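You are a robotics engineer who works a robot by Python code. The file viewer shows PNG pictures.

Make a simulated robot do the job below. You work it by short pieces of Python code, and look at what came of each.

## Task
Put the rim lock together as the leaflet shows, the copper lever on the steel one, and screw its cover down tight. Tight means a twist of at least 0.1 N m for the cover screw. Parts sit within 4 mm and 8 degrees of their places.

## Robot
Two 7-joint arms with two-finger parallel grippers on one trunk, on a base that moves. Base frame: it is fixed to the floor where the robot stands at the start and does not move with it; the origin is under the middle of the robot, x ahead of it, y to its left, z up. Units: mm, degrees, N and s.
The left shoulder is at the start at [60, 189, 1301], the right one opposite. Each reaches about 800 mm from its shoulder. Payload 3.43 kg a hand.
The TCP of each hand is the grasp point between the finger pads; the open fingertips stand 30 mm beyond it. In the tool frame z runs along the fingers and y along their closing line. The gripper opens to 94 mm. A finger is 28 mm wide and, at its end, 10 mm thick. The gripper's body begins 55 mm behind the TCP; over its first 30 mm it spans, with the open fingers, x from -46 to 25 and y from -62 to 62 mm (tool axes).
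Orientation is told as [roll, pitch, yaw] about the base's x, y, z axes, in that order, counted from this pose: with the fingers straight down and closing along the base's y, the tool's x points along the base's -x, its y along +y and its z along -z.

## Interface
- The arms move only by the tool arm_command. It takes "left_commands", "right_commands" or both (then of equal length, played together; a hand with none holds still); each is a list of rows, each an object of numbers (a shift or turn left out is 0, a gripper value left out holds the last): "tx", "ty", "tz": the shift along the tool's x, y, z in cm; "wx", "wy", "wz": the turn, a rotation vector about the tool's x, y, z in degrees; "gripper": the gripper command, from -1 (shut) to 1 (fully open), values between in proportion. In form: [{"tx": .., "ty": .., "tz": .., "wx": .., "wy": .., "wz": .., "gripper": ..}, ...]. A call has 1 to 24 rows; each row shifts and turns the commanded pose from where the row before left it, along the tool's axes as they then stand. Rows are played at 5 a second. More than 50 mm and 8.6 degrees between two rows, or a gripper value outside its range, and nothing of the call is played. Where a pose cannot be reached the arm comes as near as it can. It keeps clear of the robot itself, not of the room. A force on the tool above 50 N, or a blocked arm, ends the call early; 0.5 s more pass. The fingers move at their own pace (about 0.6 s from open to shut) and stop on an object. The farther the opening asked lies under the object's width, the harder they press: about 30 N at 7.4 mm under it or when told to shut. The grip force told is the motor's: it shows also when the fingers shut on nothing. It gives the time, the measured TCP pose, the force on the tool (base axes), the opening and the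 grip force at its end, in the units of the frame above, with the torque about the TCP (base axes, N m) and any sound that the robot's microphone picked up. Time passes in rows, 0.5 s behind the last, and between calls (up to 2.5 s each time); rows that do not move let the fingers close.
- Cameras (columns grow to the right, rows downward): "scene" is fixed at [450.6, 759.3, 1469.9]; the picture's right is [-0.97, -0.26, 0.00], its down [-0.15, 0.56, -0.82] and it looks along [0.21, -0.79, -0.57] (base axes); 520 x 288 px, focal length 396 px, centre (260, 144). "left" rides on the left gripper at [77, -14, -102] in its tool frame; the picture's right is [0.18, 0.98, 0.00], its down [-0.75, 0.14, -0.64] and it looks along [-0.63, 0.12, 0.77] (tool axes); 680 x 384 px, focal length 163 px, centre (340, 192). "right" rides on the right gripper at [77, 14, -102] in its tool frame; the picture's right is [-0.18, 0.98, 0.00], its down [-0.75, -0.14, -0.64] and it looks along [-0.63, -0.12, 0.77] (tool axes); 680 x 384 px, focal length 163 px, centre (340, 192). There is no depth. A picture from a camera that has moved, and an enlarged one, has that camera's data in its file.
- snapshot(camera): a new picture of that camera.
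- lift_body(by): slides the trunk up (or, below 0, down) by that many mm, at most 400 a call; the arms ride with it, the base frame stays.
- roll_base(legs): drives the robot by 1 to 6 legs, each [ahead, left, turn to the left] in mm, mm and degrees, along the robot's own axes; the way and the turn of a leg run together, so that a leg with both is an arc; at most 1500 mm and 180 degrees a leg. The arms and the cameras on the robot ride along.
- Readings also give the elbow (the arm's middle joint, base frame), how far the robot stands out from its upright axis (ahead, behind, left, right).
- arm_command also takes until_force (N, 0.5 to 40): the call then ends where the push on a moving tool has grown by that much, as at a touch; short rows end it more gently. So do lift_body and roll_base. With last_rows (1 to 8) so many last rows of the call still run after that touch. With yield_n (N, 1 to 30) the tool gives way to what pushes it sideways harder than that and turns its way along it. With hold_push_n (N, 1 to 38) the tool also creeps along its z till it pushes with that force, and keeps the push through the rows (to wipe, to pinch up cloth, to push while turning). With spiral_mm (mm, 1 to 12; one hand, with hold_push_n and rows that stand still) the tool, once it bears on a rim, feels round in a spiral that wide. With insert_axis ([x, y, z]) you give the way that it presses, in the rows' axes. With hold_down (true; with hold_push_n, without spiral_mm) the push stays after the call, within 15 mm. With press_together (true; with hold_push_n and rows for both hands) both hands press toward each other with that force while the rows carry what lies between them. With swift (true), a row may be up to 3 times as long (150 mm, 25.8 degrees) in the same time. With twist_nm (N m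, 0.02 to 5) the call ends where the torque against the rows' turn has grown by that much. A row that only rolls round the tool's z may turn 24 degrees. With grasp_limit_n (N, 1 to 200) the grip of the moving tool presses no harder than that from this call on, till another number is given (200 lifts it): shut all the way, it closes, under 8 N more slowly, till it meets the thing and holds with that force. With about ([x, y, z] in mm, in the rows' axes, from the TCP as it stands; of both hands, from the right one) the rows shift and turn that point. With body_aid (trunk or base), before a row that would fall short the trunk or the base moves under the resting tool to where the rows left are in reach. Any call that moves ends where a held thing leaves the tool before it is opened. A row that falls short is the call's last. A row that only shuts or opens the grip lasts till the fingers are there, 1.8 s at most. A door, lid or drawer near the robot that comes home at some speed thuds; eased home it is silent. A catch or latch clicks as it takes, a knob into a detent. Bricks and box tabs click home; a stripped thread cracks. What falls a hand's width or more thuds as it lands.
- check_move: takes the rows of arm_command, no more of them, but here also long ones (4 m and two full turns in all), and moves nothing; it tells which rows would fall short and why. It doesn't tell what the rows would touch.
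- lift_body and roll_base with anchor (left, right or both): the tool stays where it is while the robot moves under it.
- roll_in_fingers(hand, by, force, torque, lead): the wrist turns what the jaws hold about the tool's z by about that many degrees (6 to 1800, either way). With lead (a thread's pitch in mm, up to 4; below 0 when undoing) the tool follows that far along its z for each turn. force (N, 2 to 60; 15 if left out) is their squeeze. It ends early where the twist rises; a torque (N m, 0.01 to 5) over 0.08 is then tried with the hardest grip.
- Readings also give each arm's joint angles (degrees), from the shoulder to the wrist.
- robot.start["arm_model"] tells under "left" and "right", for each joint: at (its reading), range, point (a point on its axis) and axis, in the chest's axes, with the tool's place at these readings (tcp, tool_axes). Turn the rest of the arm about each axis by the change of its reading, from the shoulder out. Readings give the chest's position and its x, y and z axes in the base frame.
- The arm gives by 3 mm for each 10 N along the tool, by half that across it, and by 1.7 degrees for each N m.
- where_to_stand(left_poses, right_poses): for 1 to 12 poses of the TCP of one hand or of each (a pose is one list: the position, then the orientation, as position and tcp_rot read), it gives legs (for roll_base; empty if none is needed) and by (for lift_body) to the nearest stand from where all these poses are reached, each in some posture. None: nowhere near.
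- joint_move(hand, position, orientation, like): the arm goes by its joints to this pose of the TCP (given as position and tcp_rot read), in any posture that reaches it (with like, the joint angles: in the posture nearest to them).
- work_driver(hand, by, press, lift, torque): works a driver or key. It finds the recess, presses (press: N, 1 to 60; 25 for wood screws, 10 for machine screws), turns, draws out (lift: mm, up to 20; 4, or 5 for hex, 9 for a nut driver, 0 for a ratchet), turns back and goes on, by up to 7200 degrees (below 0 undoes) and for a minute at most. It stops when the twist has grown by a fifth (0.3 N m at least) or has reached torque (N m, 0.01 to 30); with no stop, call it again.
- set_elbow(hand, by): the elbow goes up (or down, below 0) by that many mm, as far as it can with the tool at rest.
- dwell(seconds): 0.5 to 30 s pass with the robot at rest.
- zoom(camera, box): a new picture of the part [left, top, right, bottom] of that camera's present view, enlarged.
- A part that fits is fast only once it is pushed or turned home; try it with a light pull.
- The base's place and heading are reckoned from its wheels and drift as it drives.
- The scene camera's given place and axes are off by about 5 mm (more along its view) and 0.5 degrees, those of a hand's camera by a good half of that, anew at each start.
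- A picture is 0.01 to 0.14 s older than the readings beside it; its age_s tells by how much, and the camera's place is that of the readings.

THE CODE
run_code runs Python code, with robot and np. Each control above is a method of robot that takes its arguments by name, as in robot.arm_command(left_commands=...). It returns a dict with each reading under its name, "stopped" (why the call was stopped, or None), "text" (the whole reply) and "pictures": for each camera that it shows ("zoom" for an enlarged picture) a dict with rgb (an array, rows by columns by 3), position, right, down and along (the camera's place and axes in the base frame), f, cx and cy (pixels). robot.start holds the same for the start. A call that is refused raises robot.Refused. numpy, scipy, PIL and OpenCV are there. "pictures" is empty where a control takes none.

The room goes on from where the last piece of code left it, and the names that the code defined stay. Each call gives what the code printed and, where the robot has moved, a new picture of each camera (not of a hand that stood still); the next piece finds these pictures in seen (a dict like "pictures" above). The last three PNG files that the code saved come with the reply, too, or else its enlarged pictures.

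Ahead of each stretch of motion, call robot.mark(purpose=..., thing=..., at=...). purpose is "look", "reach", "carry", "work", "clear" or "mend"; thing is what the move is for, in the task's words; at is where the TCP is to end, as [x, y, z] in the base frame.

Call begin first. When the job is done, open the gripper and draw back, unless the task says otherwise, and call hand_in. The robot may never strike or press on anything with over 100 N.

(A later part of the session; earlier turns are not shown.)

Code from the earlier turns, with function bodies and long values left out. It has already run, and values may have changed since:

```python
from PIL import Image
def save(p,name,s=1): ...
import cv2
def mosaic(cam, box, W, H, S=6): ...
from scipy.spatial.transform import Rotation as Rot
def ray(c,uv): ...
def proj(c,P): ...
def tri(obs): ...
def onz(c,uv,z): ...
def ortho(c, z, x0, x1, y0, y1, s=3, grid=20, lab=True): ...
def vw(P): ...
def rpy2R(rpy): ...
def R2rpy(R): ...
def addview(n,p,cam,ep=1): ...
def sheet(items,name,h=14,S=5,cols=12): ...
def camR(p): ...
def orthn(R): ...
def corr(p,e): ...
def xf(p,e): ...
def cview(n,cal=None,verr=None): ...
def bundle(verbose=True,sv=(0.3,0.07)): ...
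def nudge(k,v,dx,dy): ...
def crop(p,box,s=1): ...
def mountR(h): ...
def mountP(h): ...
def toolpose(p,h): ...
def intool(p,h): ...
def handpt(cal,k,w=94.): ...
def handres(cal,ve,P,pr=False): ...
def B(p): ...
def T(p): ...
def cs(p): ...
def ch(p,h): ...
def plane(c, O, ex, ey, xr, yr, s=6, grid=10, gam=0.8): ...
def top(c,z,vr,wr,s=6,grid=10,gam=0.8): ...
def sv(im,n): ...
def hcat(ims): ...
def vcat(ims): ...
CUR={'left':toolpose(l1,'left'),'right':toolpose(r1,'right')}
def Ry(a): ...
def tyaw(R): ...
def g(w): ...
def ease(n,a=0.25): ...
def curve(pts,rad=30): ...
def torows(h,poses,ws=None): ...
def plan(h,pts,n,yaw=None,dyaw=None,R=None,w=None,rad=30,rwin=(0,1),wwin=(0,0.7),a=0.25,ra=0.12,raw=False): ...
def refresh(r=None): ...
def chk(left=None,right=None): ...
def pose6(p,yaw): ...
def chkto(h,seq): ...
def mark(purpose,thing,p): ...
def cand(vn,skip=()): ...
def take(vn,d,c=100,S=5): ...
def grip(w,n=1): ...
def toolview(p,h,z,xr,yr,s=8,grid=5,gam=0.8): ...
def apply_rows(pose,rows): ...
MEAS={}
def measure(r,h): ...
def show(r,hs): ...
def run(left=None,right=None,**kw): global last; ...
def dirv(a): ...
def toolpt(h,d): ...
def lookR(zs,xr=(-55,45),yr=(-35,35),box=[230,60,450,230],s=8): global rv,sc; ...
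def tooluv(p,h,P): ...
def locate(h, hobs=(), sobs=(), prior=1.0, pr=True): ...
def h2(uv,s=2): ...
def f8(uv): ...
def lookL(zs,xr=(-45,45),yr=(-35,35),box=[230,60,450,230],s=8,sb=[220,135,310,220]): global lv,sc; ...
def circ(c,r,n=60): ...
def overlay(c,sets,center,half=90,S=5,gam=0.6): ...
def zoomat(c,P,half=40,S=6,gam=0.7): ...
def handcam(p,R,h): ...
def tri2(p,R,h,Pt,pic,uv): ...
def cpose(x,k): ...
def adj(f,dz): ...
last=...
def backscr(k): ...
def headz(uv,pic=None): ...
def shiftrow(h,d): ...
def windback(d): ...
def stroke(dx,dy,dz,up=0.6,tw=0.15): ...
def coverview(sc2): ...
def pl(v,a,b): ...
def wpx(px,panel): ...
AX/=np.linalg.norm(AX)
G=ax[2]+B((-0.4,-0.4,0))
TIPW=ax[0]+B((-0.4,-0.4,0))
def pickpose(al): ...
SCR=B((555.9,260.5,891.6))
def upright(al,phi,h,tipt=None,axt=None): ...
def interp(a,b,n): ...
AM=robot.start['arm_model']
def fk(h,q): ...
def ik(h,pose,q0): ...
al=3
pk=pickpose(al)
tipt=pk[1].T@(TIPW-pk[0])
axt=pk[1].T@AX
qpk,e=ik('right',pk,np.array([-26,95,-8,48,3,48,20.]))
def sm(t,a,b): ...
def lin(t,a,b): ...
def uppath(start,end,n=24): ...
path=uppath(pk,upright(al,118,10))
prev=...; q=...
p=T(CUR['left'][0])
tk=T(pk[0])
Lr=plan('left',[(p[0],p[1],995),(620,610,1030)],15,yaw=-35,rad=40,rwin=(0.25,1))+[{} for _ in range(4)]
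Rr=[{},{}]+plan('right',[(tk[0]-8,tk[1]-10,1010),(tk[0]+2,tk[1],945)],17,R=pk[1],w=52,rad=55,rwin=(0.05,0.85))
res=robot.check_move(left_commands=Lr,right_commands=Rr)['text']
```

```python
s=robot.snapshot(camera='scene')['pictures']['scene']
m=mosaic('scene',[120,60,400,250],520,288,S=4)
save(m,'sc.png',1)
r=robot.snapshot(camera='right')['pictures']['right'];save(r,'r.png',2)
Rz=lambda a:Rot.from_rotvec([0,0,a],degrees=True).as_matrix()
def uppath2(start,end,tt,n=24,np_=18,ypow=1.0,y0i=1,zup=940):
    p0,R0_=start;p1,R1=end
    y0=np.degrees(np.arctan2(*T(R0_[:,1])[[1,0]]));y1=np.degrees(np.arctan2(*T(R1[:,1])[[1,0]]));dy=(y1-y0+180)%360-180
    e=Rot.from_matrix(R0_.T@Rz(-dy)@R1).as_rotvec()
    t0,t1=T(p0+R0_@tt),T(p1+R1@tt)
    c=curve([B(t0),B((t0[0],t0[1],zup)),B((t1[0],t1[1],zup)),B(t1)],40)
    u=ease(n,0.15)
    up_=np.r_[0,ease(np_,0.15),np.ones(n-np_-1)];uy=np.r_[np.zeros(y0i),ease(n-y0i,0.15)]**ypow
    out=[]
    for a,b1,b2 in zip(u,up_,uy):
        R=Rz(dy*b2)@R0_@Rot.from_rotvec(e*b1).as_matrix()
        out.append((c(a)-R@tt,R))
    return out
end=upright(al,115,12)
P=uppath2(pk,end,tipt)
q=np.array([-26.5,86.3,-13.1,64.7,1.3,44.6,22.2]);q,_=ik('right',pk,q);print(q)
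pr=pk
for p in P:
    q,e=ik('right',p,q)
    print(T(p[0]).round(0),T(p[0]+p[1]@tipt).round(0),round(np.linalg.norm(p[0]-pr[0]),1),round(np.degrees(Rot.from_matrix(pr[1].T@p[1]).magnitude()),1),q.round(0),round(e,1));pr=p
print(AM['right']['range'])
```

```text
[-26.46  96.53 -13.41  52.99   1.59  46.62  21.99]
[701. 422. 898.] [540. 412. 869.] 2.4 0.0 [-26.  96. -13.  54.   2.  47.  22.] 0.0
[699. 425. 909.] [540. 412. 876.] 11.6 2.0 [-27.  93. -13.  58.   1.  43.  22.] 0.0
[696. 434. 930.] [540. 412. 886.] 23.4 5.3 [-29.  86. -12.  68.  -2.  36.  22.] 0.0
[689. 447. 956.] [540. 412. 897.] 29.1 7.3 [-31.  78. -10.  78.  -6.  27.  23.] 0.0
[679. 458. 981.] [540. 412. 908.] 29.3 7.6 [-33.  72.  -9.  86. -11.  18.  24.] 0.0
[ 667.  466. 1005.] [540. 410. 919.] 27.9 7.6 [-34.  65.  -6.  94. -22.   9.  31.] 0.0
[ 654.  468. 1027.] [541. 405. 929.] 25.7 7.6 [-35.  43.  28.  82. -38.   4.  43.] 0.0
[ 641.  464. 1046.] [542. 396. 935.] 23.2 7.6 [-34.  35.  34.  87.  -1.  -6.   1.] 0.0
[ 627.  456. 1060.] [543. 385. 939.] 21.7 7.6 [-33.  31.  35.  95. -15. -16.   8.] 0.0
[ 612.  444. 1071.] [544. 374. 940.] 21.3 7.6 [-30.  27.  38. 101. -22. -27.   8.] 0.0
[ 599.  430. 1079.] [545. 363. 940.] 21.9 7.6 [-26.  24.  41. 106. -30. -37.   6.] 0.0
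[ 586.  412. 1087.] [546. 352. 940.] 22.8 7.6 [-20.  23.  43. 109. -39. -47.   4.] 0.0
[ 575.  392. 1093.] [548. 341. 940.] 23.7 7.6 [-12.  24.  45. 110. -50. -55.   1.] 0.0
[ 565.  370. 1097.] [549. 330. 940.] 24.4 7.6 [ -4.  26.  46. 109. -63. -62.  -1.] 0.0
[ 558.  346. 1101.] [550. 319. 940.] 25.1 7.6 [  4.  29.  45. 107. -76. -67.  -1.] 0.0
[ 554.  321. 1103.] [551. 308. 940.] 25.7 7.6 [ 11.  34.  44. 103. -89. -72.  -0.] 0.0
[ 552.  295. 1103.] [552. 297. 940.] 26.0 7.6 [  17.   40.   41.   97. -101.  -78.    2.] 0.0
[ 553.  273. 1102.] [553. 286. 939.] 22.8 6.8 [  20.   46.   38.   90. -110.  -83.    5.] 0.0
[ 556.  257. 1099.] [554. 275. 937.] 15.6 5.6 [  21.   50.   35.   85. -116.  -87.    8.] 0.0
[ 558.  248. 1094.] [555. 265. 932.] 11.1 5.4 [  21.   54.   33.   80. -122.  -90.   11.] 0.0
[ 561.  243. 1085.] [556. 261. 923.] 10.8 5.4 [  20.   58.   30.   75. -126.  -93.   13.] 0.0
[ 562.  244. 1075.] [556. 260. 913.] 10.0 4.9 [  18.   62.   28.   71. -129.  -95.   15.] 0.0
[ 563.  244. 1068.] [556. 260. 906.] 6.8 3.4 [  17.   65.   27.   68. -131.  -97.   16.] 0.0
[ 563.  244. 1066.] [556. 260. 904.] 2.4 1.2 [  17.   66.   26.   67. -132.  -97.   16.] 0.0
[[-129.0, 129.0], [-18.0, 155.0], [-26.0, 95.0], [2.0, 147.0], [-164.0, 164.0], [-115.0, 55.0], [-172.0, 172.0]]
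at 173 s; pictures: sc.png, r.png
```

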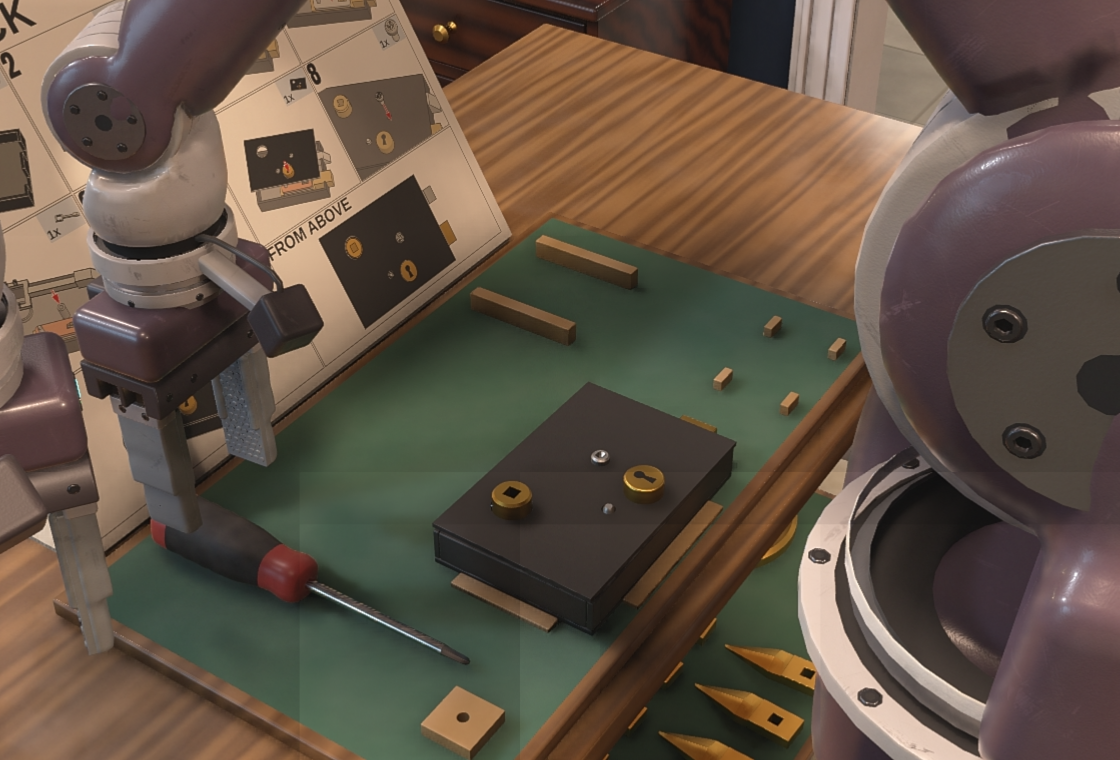

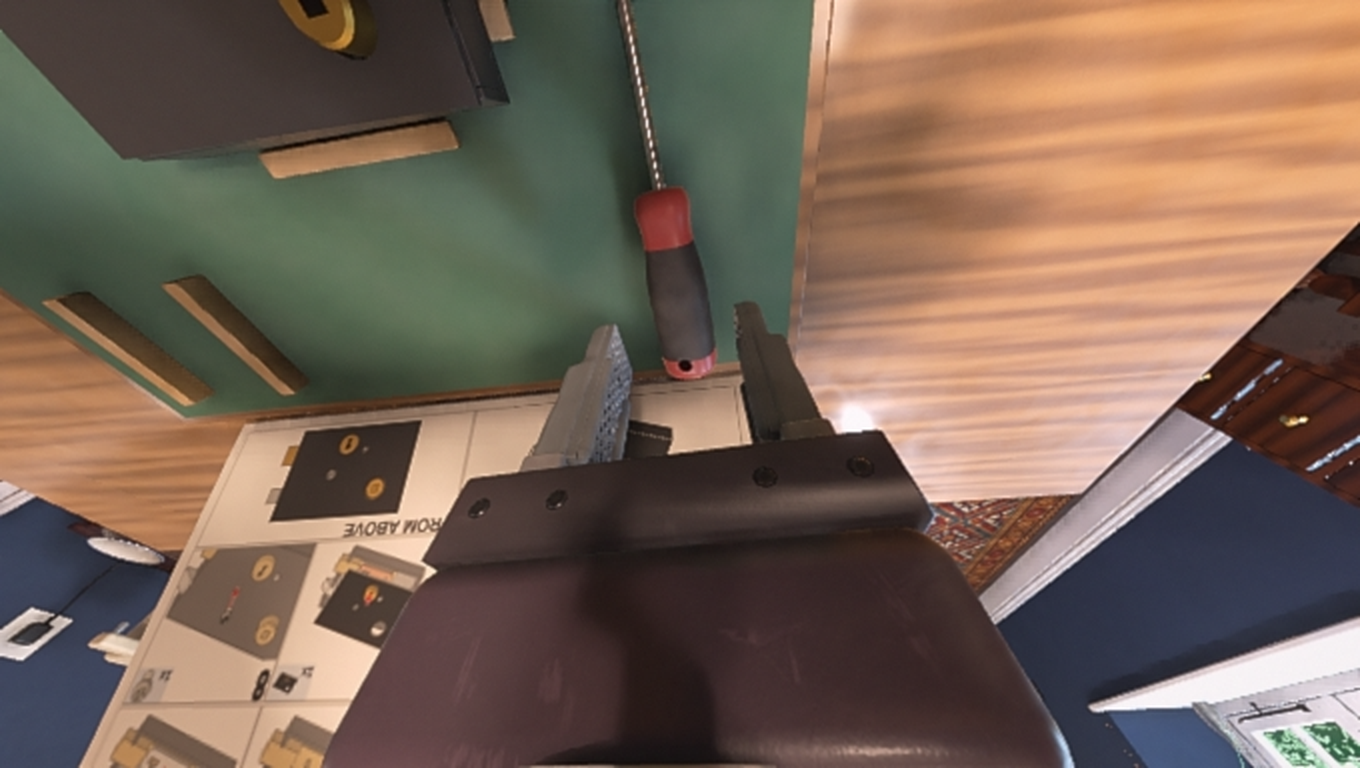

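```python
mark('reach','screwdriver',T(pk[0]))
rows=plan('right',[T(pk[0])+[0,0.3,0]],6,R=pk[1])
run(right=rows+[{}]+grip(0,2))
print(T(CUR['right'][0]),T(MEAS['right'][0]),T(pk[0]))
PK=(MEAS['right'][0].copy(),MEAS['right'][1].copy())
m=mosaic('scene',[130,120,290,250],520,288,S=6);save(m,'sc.png',1);scG=cs(m)
```

```text
t 176.0 stopped: None ["right joints allow a turn about the tool's z of: [150.0, -190.0]"]
  right CUR [700.42 422.15 895.67] meas [700.15 421.94 895.3 ] rpy [0.15 3.24 3.32] F [ 0.07  0.44 -0.3 ] M [ 0.   -0.07  0.02] w 32.8 gf 30.0 q [-26.3, 95.1, -12.5, 54.7, 1.8, 45.5, 21.7]
[700.42 422.15 895.67] [700.15 421.94 895.3 ] [700.54 421.94 895.83]
at 176 s; pictures: scene, right, sc.png
```

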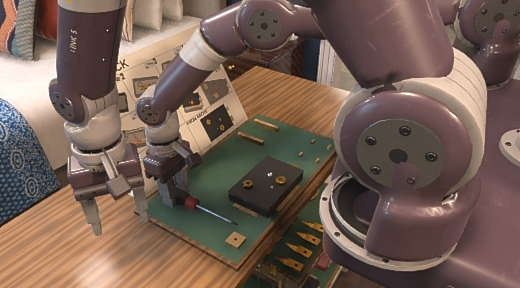

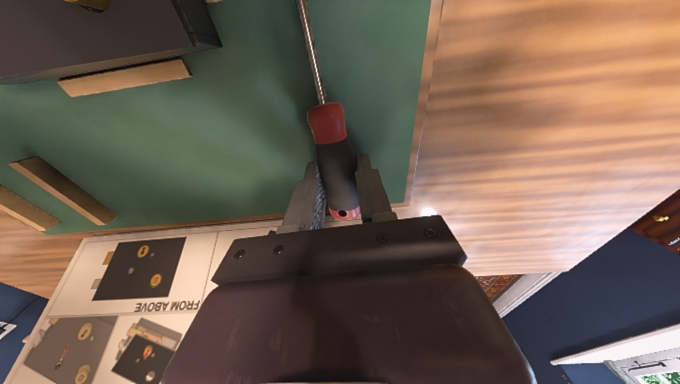

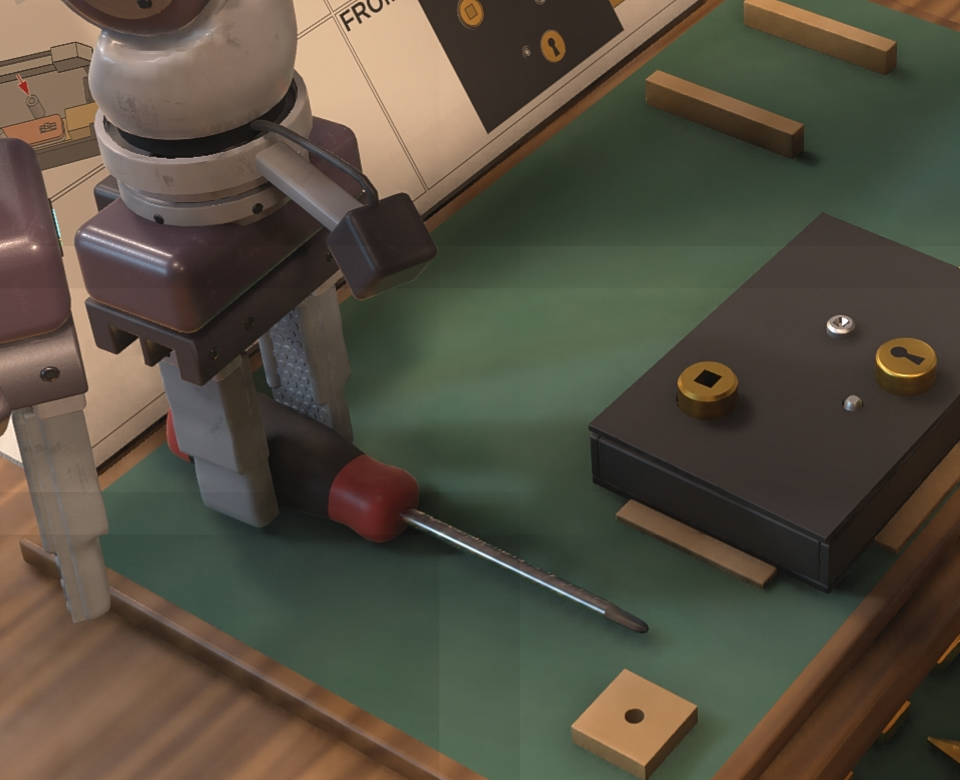

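```python
print(proj(scG,TIPW))
rG=mosaic('right',[270,0,390,120],680,384,S=6);save(rG,'r.png',1)
cG=ch(rG,'right')
for x in (60,100,130):
    P_=G+AX*x;print(x,proj(cG,P_))
end=upright(al,115,14)
for ypow,y0i in ((1.0,1),(1.0,2),(1.1,1),(1.2,1)):
    P=uppath2(CUR['right'],end,tipt,ypow=ypow,y0i=y0i)
    q=np.array([-26.3, 95.1, -12.5, 54.7, 1.8, 45.5, 21.7]);pr=CUR['right'];o=[];mx=0
    for p in P:
        q,e=ik('right',p,q);o.append(q[4:6].round(0).tolist());mx=max(mx,np.degrees(Rot.from_matrix(pr[1].T@p[1]).magnitude()));pr=p
    print(ypow,y0i,round(mx,1),o[2:11])
    chk(right=torows('right',P))
```

```text
[643.32 631.7 ]
60 [315.54 614.79]
100 [211.19 131.16]
130 [  93.95 -412.17]
1.0 1 7.6 [[-1.0, 36.0], [-5.0, 27.0], [-11.0, 18.0], [-21.0, 9.0], [-37.0, 4.0], [-1.0, -6.0], [-15.0, -16.0], [-22.0, -27.0], [-30.0, -37.0]]
every row is in reach
1.0 2 7.8 [[-2.0, 35.0], [-6.0, 26.0], [-13.0, 18.0], [-27.0, 10.0], [-46.0, 5.0], [-52.0, 2.0], [-53.0, -2.0], [-52.0, -10.0], [-50.0, -20.0]]
every row is in reach
1.1 1 7.8 [[-2.0, 35.0], [-6.0, 26.0], [-12.0, 18.0], [-26.0, 10.0], [-44.0, 5.0], [-50.0, 2.0], [-50.0, -2.0], [-49.0, -9.0], [-48.0, -20.0]]
every row is in reach
1.2 1 8.1 [[-2.0, 35.0], [-6.0, 26.0], [-13.0, 18.0], [-29.0, 10.0], [-49.0, 6.0], [-57.0, 4.0], [1.0, -8.0], [-15.0, -18.0], [-24.0, -29.0]]
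every row is in reach
at 176 s; pictures: scene, r.png
```

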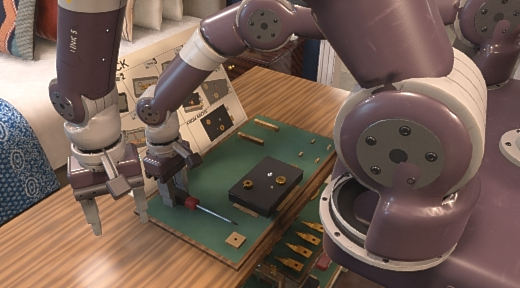

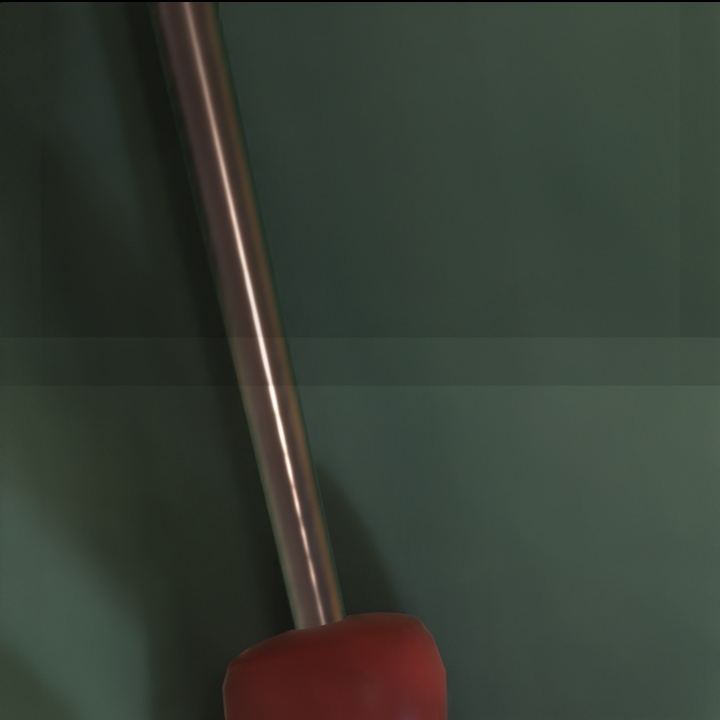

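```python
for ypow,y0i,np_ in ((0.9,1,18),(0.8,1,18),(1.0,1,21),(0.9,1,21),(0.8,1,21),(0.7,1,21)):
    P=uppath2(CUR['right'],end,tipt,ypow=ypow,y0i=y0i,np_=np_)
    q=np.array([-26.3, 95.1, -12.5, 54.7, 1.8, 45.5, 21.7]);pr=CUR['right'];o=[];mx=0
    for p in P:
        q,e=ik('right',p,q);o.append(q[4:6].round(0).astype(int).tolist());mx=max(mx,np.degrees(Rot.from_matrix(pr[1].T@p[1]).magnitude()));pr=p
    print(ypow,y0i,np_,round(mx,1),o[1:13],q.round(0),'maxw',max(T(p[0])[1] for p in P).round(0))
```

```text
0.9 1 18 8.1 [[1, 44], [-1, 36], [-5, 27], [-9, 18], [-15, 9], [32, -1], [-11, -11], [-18, -22], [-24, -33], [-31, -44], [-40, -53], [-51, -60]] [  17.   83.  -11.   90. -132.  -95.   13.] maxw 477.0
0.8 1 18 8.7 [[1, 44], [-1, 37], [-4, 27], [-6, 18], [-7, 9], [-36, -1], [-22, -12], [-25, -23], [-30, -33], [-37, -43], [-46, -52], [-57, -59]] [  17.   82.   -9.   89. -132.  -95.   13.] maxw 485.0
1.0 1 21 7.1 [[1, 44], [-1, 39], [-3, 31], [-6, 24], [-9, 16], [-13, 8], [-13, -1], [-19, -10], [-24, -19], [-29, -29], [-36, -37], [-44, -45]] [  17.   76.    3.   83. -132.  -95.   13.] maxw 472.0
0.9 1 21 7.6 [[1, 45], [-1, 39], [-3, 32], [-5, 24], [-6, 16], [-5, 8], [-51, -2], [-28, -11], [-29, -21], [-34, -30], [-40, -39], [-48, -46]] [  17.   82.   -8.   89. -132.  -95.   13.] maxw 481.0
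0.8 1 21 8.2 [[1, 45], [0, 40], [-2, 32], [-3, 24], [-3, 16], [5, 8], [32, 6], [47, 10], [57, 15], [80, 19], [92, 27], [94, 35]] [  14.   64.  -12.  121.   56.   55. -172.] maxw 490.0
0.7 1 21 9.1 [[1, 46], [0, 40], [-2, 33], [-2, 24], [1, 16], [16, 8], [42, 8], [55, 12], [65, 17], [77, 22], [87, 29], [89, 38]] [  14.   64.  -12.  121.   56.   55. -172.] maxw 500.0
at 176 s; pictures: none, as the robot has not moved
```

```python
UP=uppath2(CUR['right'],end,tipt,ypow=1.0,y0i=1,np_=21)
rows=torows('right',UP)
t=robot.check_move(right_commands=rows)['text'];print(t)
if t.startswith('every row'):
    mark('carry','screwdriver',T(end[0]))
    run(right=rows)
    print(T(end[0]),toolpt('right',tipt))
    m=mosaic('scene',[220,100,310,200],520,288,S=6);save(m,'sc.png',2);scU=cs(m)
```

```text
every row is in reach
t 181.9 stopped: None ["right joints allow a turn about the tool's z of: [160.0, -190.0]"]
  right CUR [ 563.58  244.3  1067.59] meas [ 563.87  244.29 1067.1 ] rpy [  1.2  -82.66 113.83] F [ 0.64  0.62 -1.2 ] M [-0.04 -0.05  0.02] w 32.7 gf 29.8 q [17.0, 76.5, 1.2, 84.9, -132.4, -94.4, 12.9]
[ 563.45  244.3  1067.8 ] [556.1  259.81 905.32]
at 182 s; pictures: scene, right, sc.png
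```

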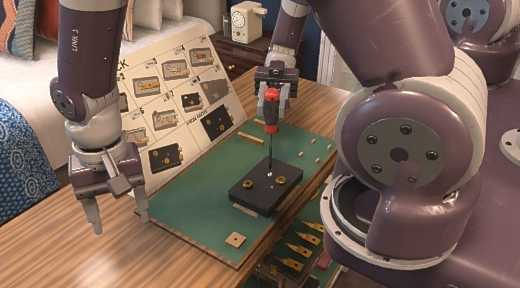

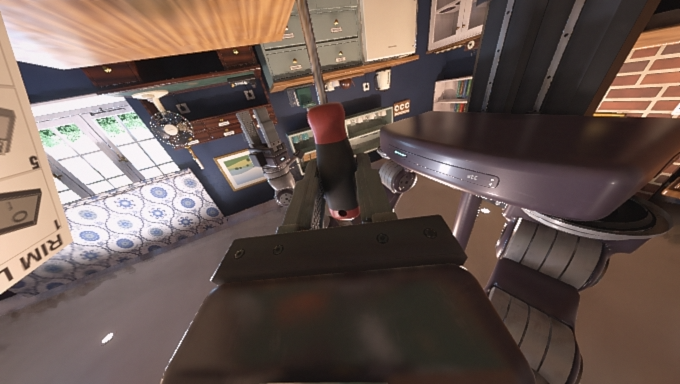

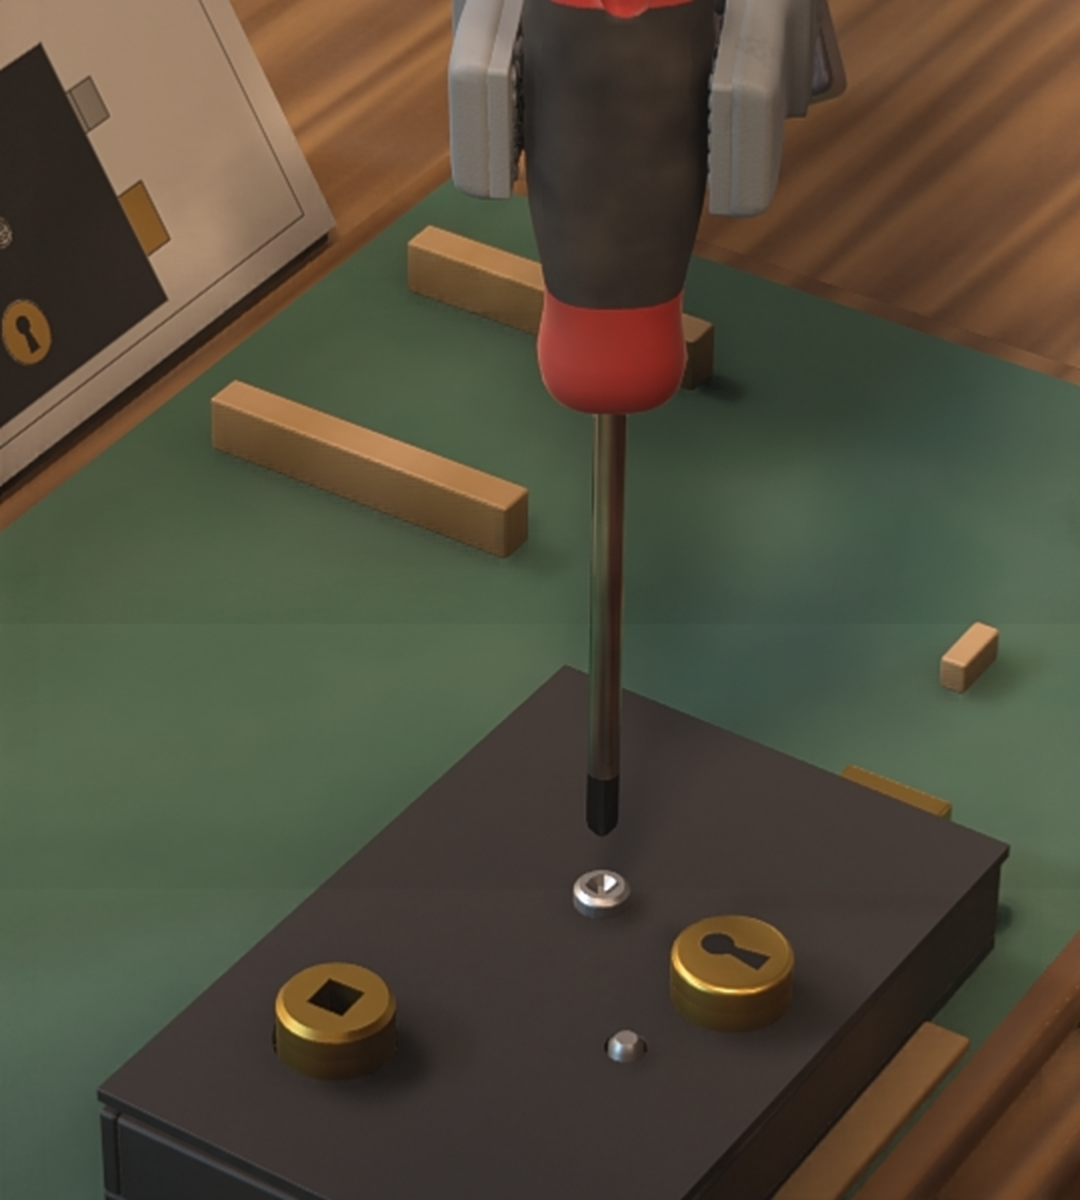

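```python
def tipviews():
    a=mosaic('scene',[255,155,285,185],520,288,S=6);b=mosaic('left',[135,159,165,189],680,384,S=6)
    ca,cb=cs(a),ch(b,'left')
    ims=[]
    for m_ in (a,b):
        im=m_['rgb'].astype(np.float32)/255
        im=(np.clip(im,0,1)**0.55*255).astype(np.uint8)
        ims.append(cv2.resize(im,None,fx=4,fy=4,interpolation=cv2.INTER_CUBIC))
    Image.fromarray(np.hstack(ims)).save('tip.png')
    return ca,cb
import cv2
from PIL import Image
ca,cb=tipviews()
for c in (ca,cb):
    print([((proj(c,SCR+[0,0,h])+0.5)*4-0.5).round(1) for h in (0,14,30)])
l=mosaic('left',[90,60,230,200],680,384,S=6);save(l,'l.png',1);cl=ch(l,'left')
print([proj(cl,SCR+[0,0,h]).round(1) for h in (0,14,60,110)])
print([(proj(scU,SCR+[0,0,h])*2+.5).round(1) for h in (0,14,60,110)])
```

```text
[array([365.8, 449.8]), array([367.9, 335.8]), array([370.3, 203. ])]
[array([388.7, 358.2]), array([219.4, 465.8]), array([  9.6, 599.2])]
[array([366.8, 683.2]), array([324.5, 710.1]), array([159.9, 814.7]), array([-80.9, 967.8])]
[array([602.7, 884.6]), array([603.7, 827.7]), array([607.2, 633. ]), array([611.3, 407.5])]
at 182 s; pictures: tip.png, l.png
```

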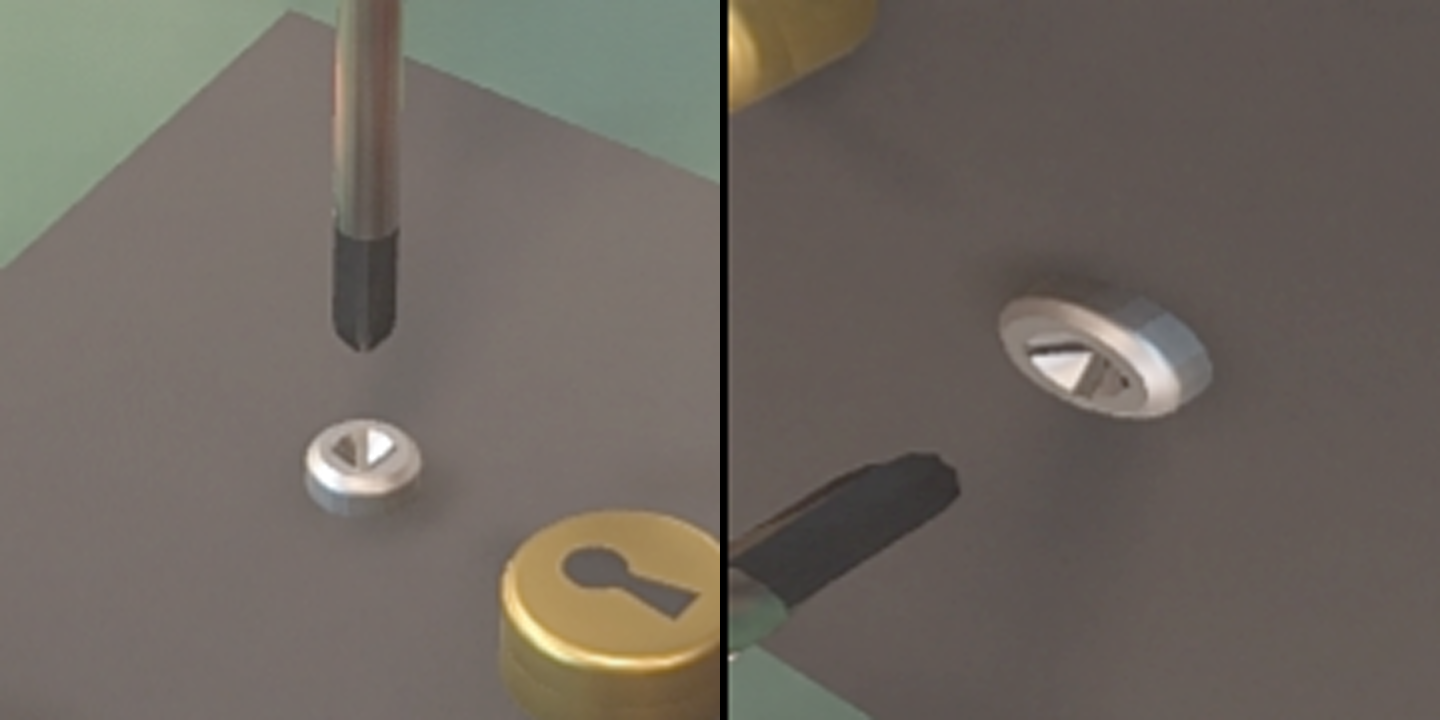

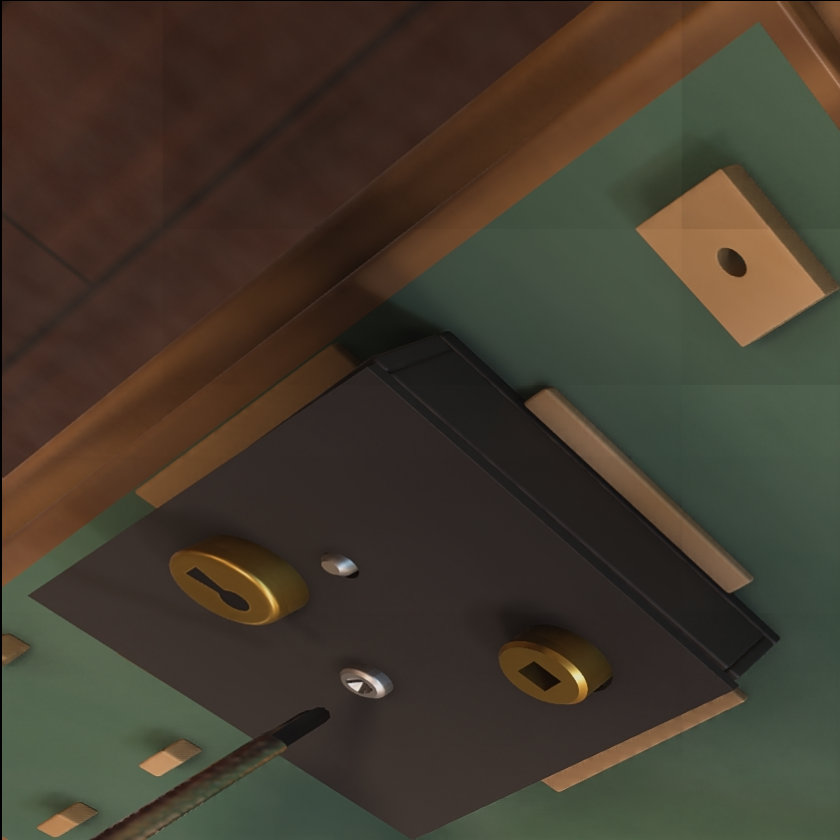

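```python
q4=lambda u:(np.array(u,float)+0.5)/4-0.5
S_=tri([(ca,q4((364,446.5))),(cb,q4((363,367)))]);print(S_)
Tp=tri([(ca,q4((363.5,347))),(cb,q4((228,470)))]);print(Tp)
Sh=tri([(ca,q4((366.5,222))),(cb,q4((36,585)))]);print(Sh)
f_=lambda x:x[0] if isinstance(x,tuple) else x
print(T(f_(S_)),T(f_(Tp)),T(f_(Sh)),T(f_(Tp)-f_(S_)))
print(T(np.array(ca['position'])),T(np.array(cb['position'])))
print(T(MEAS['right'][0]+MEAS['right'][1]@tipt))
for c,us,ut in ((ca,(364,446.5),(363.5,347)),(cb,(363,367),(228,470))):
    s0=T(onz(c,q4(us),891.6))
    print([ (h,(T(onz(c,q4(ut),891.6+h))-s0)[:2].round(2)) for h in (11,12,13,14)])
r2=mosaic('right',[270,0,390,120],680,384,S=6)
Image.fromarray(np.hstack([rG['rgb'],r2['rgb']])).save('r.png')
```

```text
(array([608.07,  84.91, 893.77]), array([0.41, 0.41]))
(array([608.59,  83.85, 905.23]), array([0.57, 0.57]))
(array([608.43,  84.02, 919.99]), array([0.19, 0.19]))
[555.31 261.89 893.77] [556.13 261.04 905.23] [555.92 261.15 919.99] [ 0.81 -0.85 11.46]
[ 190.48  860.1  1473.74] [ 546.56  640.51 1139.81]
[556.48 259.12 904.77]
[(11, array([ 0.98, -1.18])), (12, array([ 0.34, -0.13])), (13, array([-0.31,  0.92])), (14, array([-0.95,  1.97]))]
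[(11, array([ 0.93, -2.07])), (12, array([ 0.89, -0.45])), (13, array([0.85, 1.17])), (14, array([0.81, 2.79]))]
at 182 s; pictures: r.png
```

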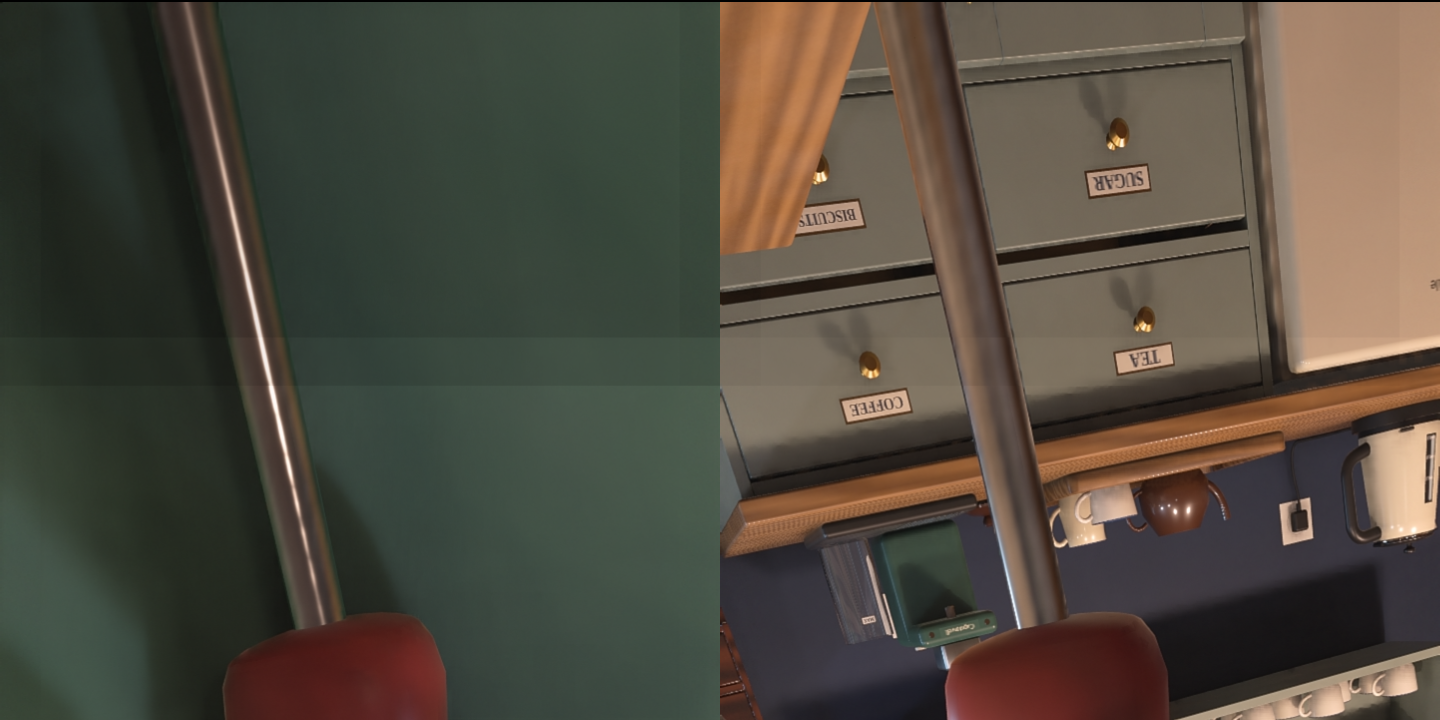

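```python
p=T(CUR['right'][0]);pm=T(MEAS['right'][0]);z_hover=pm[2]
tipt=MEAS['right'][1].T@(SCR+B((0.7,-1.0,12.2))-MEAS['right'][0]);print(tipt)
mark('work','cover screw',p+[-0.6,0.9,-15])
rows=[shiftrow('right',d) for d in [(-0.2,0.3,-2),(-0.3,0.45,-3.5),(-0.1,0.15,-3),(0,0,-2),(0,0,-1.5)]+[(0,0,-1)]*6]
run(right=rows,until_force=3)
print(T(MEAS['right'][0])-pm, T(MEAS['right'][0]+MEAS['right'][1]@tipt-SCR))
ca,cb=tipviews()
```

```text
[159.81  -0.28  37.58]
t 184.3 stopped: stopped in row 9 (right hand): the force on the tool changed by as much as was asked; the commanded pose now lies on the row's line, as far along as the tool got ["right joints allow a turn about the tool's z of: [160.0, -180.0]", "stopped in row 9 (right hand): the force on the tool changed by as much as was asked; the commanded pose now lies on the row's line, as far along as the tool got"]
  right CUR [ 561.98  245.74 1053.7 ] meas [ 561.98  245.74 1053.7 ] rpy [ -0.7  -82.73 115.87] F [ 1.15 -1.   -0.5 ] M [-0.04 -0.02  0.01] w 32.7 gf 30.1 q [16.9, 78.5, 1.5, 83.2, -132.3, -94.1, 12.3]
[ -1.89   1.45 -13.41] [-0.69  0.89 -1.19]
at 184 s; pictures: scene, right, tip.png
```

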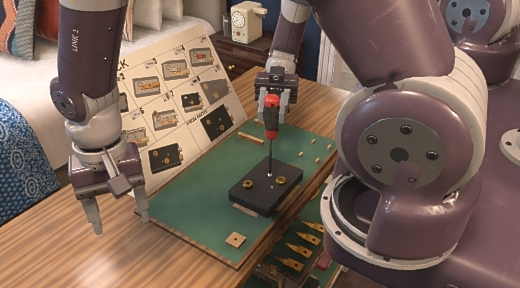

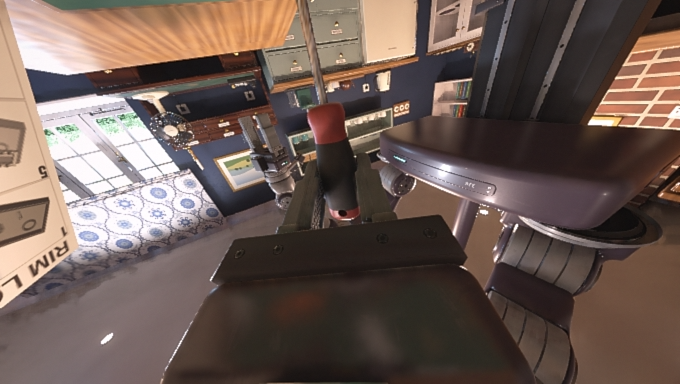

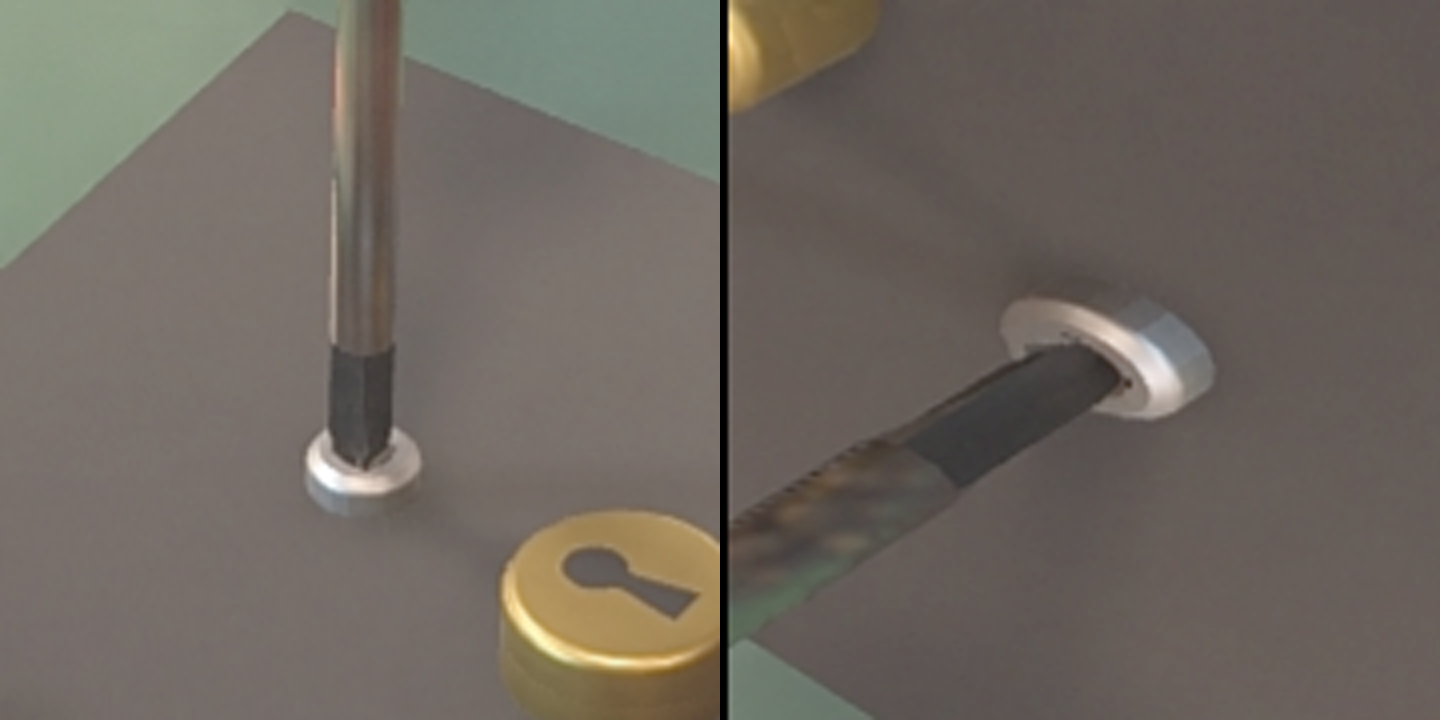

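```python
ia=[float(x) for x in CUR['right'][1].T@np.array([0,0,-1.])];print(ia)
rows=[shiftrow('right',(0.35,-0.35,-0.5))]+[{} for _ in range(5)]
try:
    run(right=rows,hold_push_n=10,insert_axis=ia)
    print(last['text'])
except robot.Refused as e: print('refused',e)
print(T(MEAS['right'][0])-pm, T(MEAS['right'][0]+MEAS['right'][1]@tipt-SCR))
ca,cb=tipviews()
```

```text
[0.9919541935105137, 0.0015379935827359707, 0.12658796369578526]
t 185.7 stopped: None ["right joints allow a turn about the tool's z of: [160.0, -180.0]"]
  right CUR [ 562.58  245.19 1052.95] meas [ 563.16  244.72 1052.38] rpy [  0.06 -82.88 115.01] F [ 0.34 -1.78  9.3 ] M [-0.06  0.09 -0.02] w 32.7 gf 29.9 q [17.0, 79.3, 1.3, 82.3, -132.3, -94.5, 12.6]
time_s: 185.7
left_position: [772.9, 396.9, 1031.7]
left_tcp_rot: [0.1, -0.1, -52.5]
left_force: [0.2, -0.5, 0.3]
left_mean force: [0.16, 0.02, 0.08]
left_moment: [0.01, 0.02, 0.03]
left_width: 60.3
left_grip_force: 0.0
left_joint angles: [6.8, 31.3, 35.9, 88.4, 0.1, 24.1, -42.1]
left_elbow: [628.1, 425.9, 1470.3]
right_position: [610.6, 66.6, 1053.8]
right_tcp_rot: [-0.1, -83.0, 97.9]
right_force: [-0.2, -1.8, 9.3]
right_mean force: [-0.59, -1.55, 7.66]
right_moment: [-0.03, 0.1, -0.02]
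right_width: 32.7
right_grip_force: 29.9
right_joint angles: [17.0, 79.3, 1.3, 82.3, -132.3, -94.5, 12.6]
right_elbow: [542.5, -72.9, 1327.6]
right joints allow a turn about the tool's z of: [160.0, -180.0]
trunk travel left (down, up): [-878.0, 112.0]
robot x, y, heading: [276.8, 305.9, -17.2]
stands out: [529.0, 265.0, 288.0, 363.0]
chest position: [280.7, 305.8, 1304.7]
chest axes: [[0.9549, -0.297, -0.0014], [0.297, 0.9549, 0.0002], [0.0013, -0.0006, 1.0]]
[ -0.72   0.43 -14.72] [ 0.09  0.16 -2.46]
at 186 s; pictures: scene, tip.png
```

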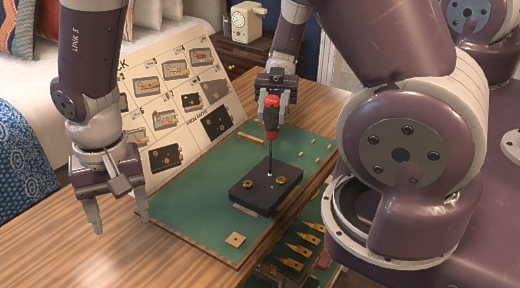

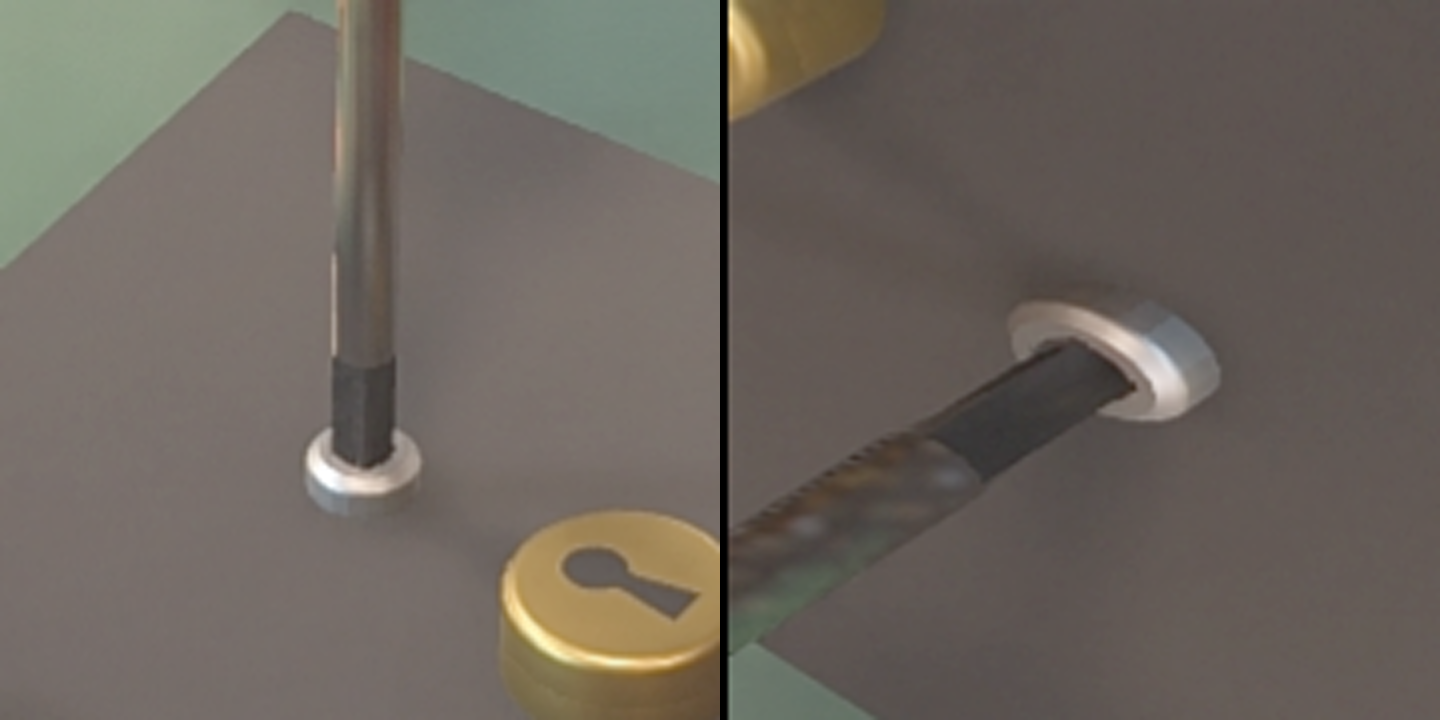

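```python
def turnrows(steps):
    a=CUR['right'][1].T@np.array([0,0,-1.]);rows=[]
    for s_ in steps:
        Q=Rot.from_rotvec(a*s_,degrees=True).as_matrix();t=(tipt-Q@tipt)/10
        rows.append(dict(zip(('tx','ty','tz','wx','wy','wz'),map(float,np.r_[t,a*s_]))))
    return rows,[float(x) for x in a]
def phi_():
    z=T(MEAS['right'][1][:,2]);return np.degrees(np.arctan2(z[1],z[0]))
def twist():
    r_=MEAS['right'][1]@tipt/1000;F=np.array(last['right_force']);M=np.array(last['right_moment'])
    return (M-np.cross(r_,F))[2]
ph0=phi_()
rows,ia=turnrows([1.0]*24)
mark('work','cover screw',T(apply_rows(CUR['right'],rows)[0]))
try:
    run(right=rows,hold_push_n=10,insert_axis=ia,twist_nm=0.2)
    print(last['text'])
except robot.Refused as e: print('refused',e)
print(ph0,phi_(),twist(),T(MEAS['right'][0]+MEAS['right'][1]@tipt-SCR))
ca,cb=tipviews()
```

```text
t 191.1 stopped: stopped in row 17 (right hand): the torque grew by the amount asked; the commanded pose is now the measured one ["right joints allow a turn about the tool's z of: [160.0, -180.0]", 'stopped in row 17 (right hand): the torque grew by the amount asked; the commanded pose is now the measured one']
  right CUR [ 559.33  243.77 1052.56] meas [ 559.33  243.77 1052.56] rpy [  0.45 -83.38 100.14] F [0.7  0.11 0.1 ] M [ 0.03 -0.04  0.04] w 32.7 gf 29.8 q [21.7, 74.2, 6.2, 91.9, -122.8, -87.5, 6.4]
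time_s: 191.1
left_position: [773.8, 396.7, 1031.7]
left_tcp_rot: [0.1, -0.1, -52.5]
left_force: [-1.1, -0.1, -0.1]
left_moment: [0.0, 0.04, -0.02]
left_width: 60.3
left_grip_force: 0.1
left_joint angles: [6.8, 31.2, 35.9, 88.5, 0.1, 24.1, -42.1]
left_elbow: [629.0, 426.2, 1473.6]
right_position: [605.7, 65.7, 1053.4]
right_tcp_rot: [0.0, -83.4, 83.5]
right_force: [0.7, -0.1, 0.1]
right_moment: [0.02, -0.05, 0.04]
right_width: 32.7
right_grip_force: 29.8
right_joint angles: [21.7, 74.2, 6.2, 91.9, -122.8, -87.5, 6.4]
right_elbow: [523.6, -89.0, 1340.6]
right joints allow a turn about the tool's z of: [160.0, -180.0]
trunk travel left (down, up): [-878.0, 112.0]
robot x, y, heading: [276.8, 305.9, -17.2]
stands out: [494.0, 265.0, 288.0, 378.0]
chest position: [280.7, 303.6, 1305.8]
chest axes: [[0.9549, -0.297, -0.0025], [0.297, 0.9549, 0.0001], [0.0023, -0.0009, 1.0]]
stopped in row 17 (right hand): the torque grew by the amount asked; the commanded pose is now the measured one
115.06945155928798 100.59248846695722 0.05337307726296886 [ 0.09  1.88 -2.12]
at 191 s; pictures: scene, right, tip.png
```

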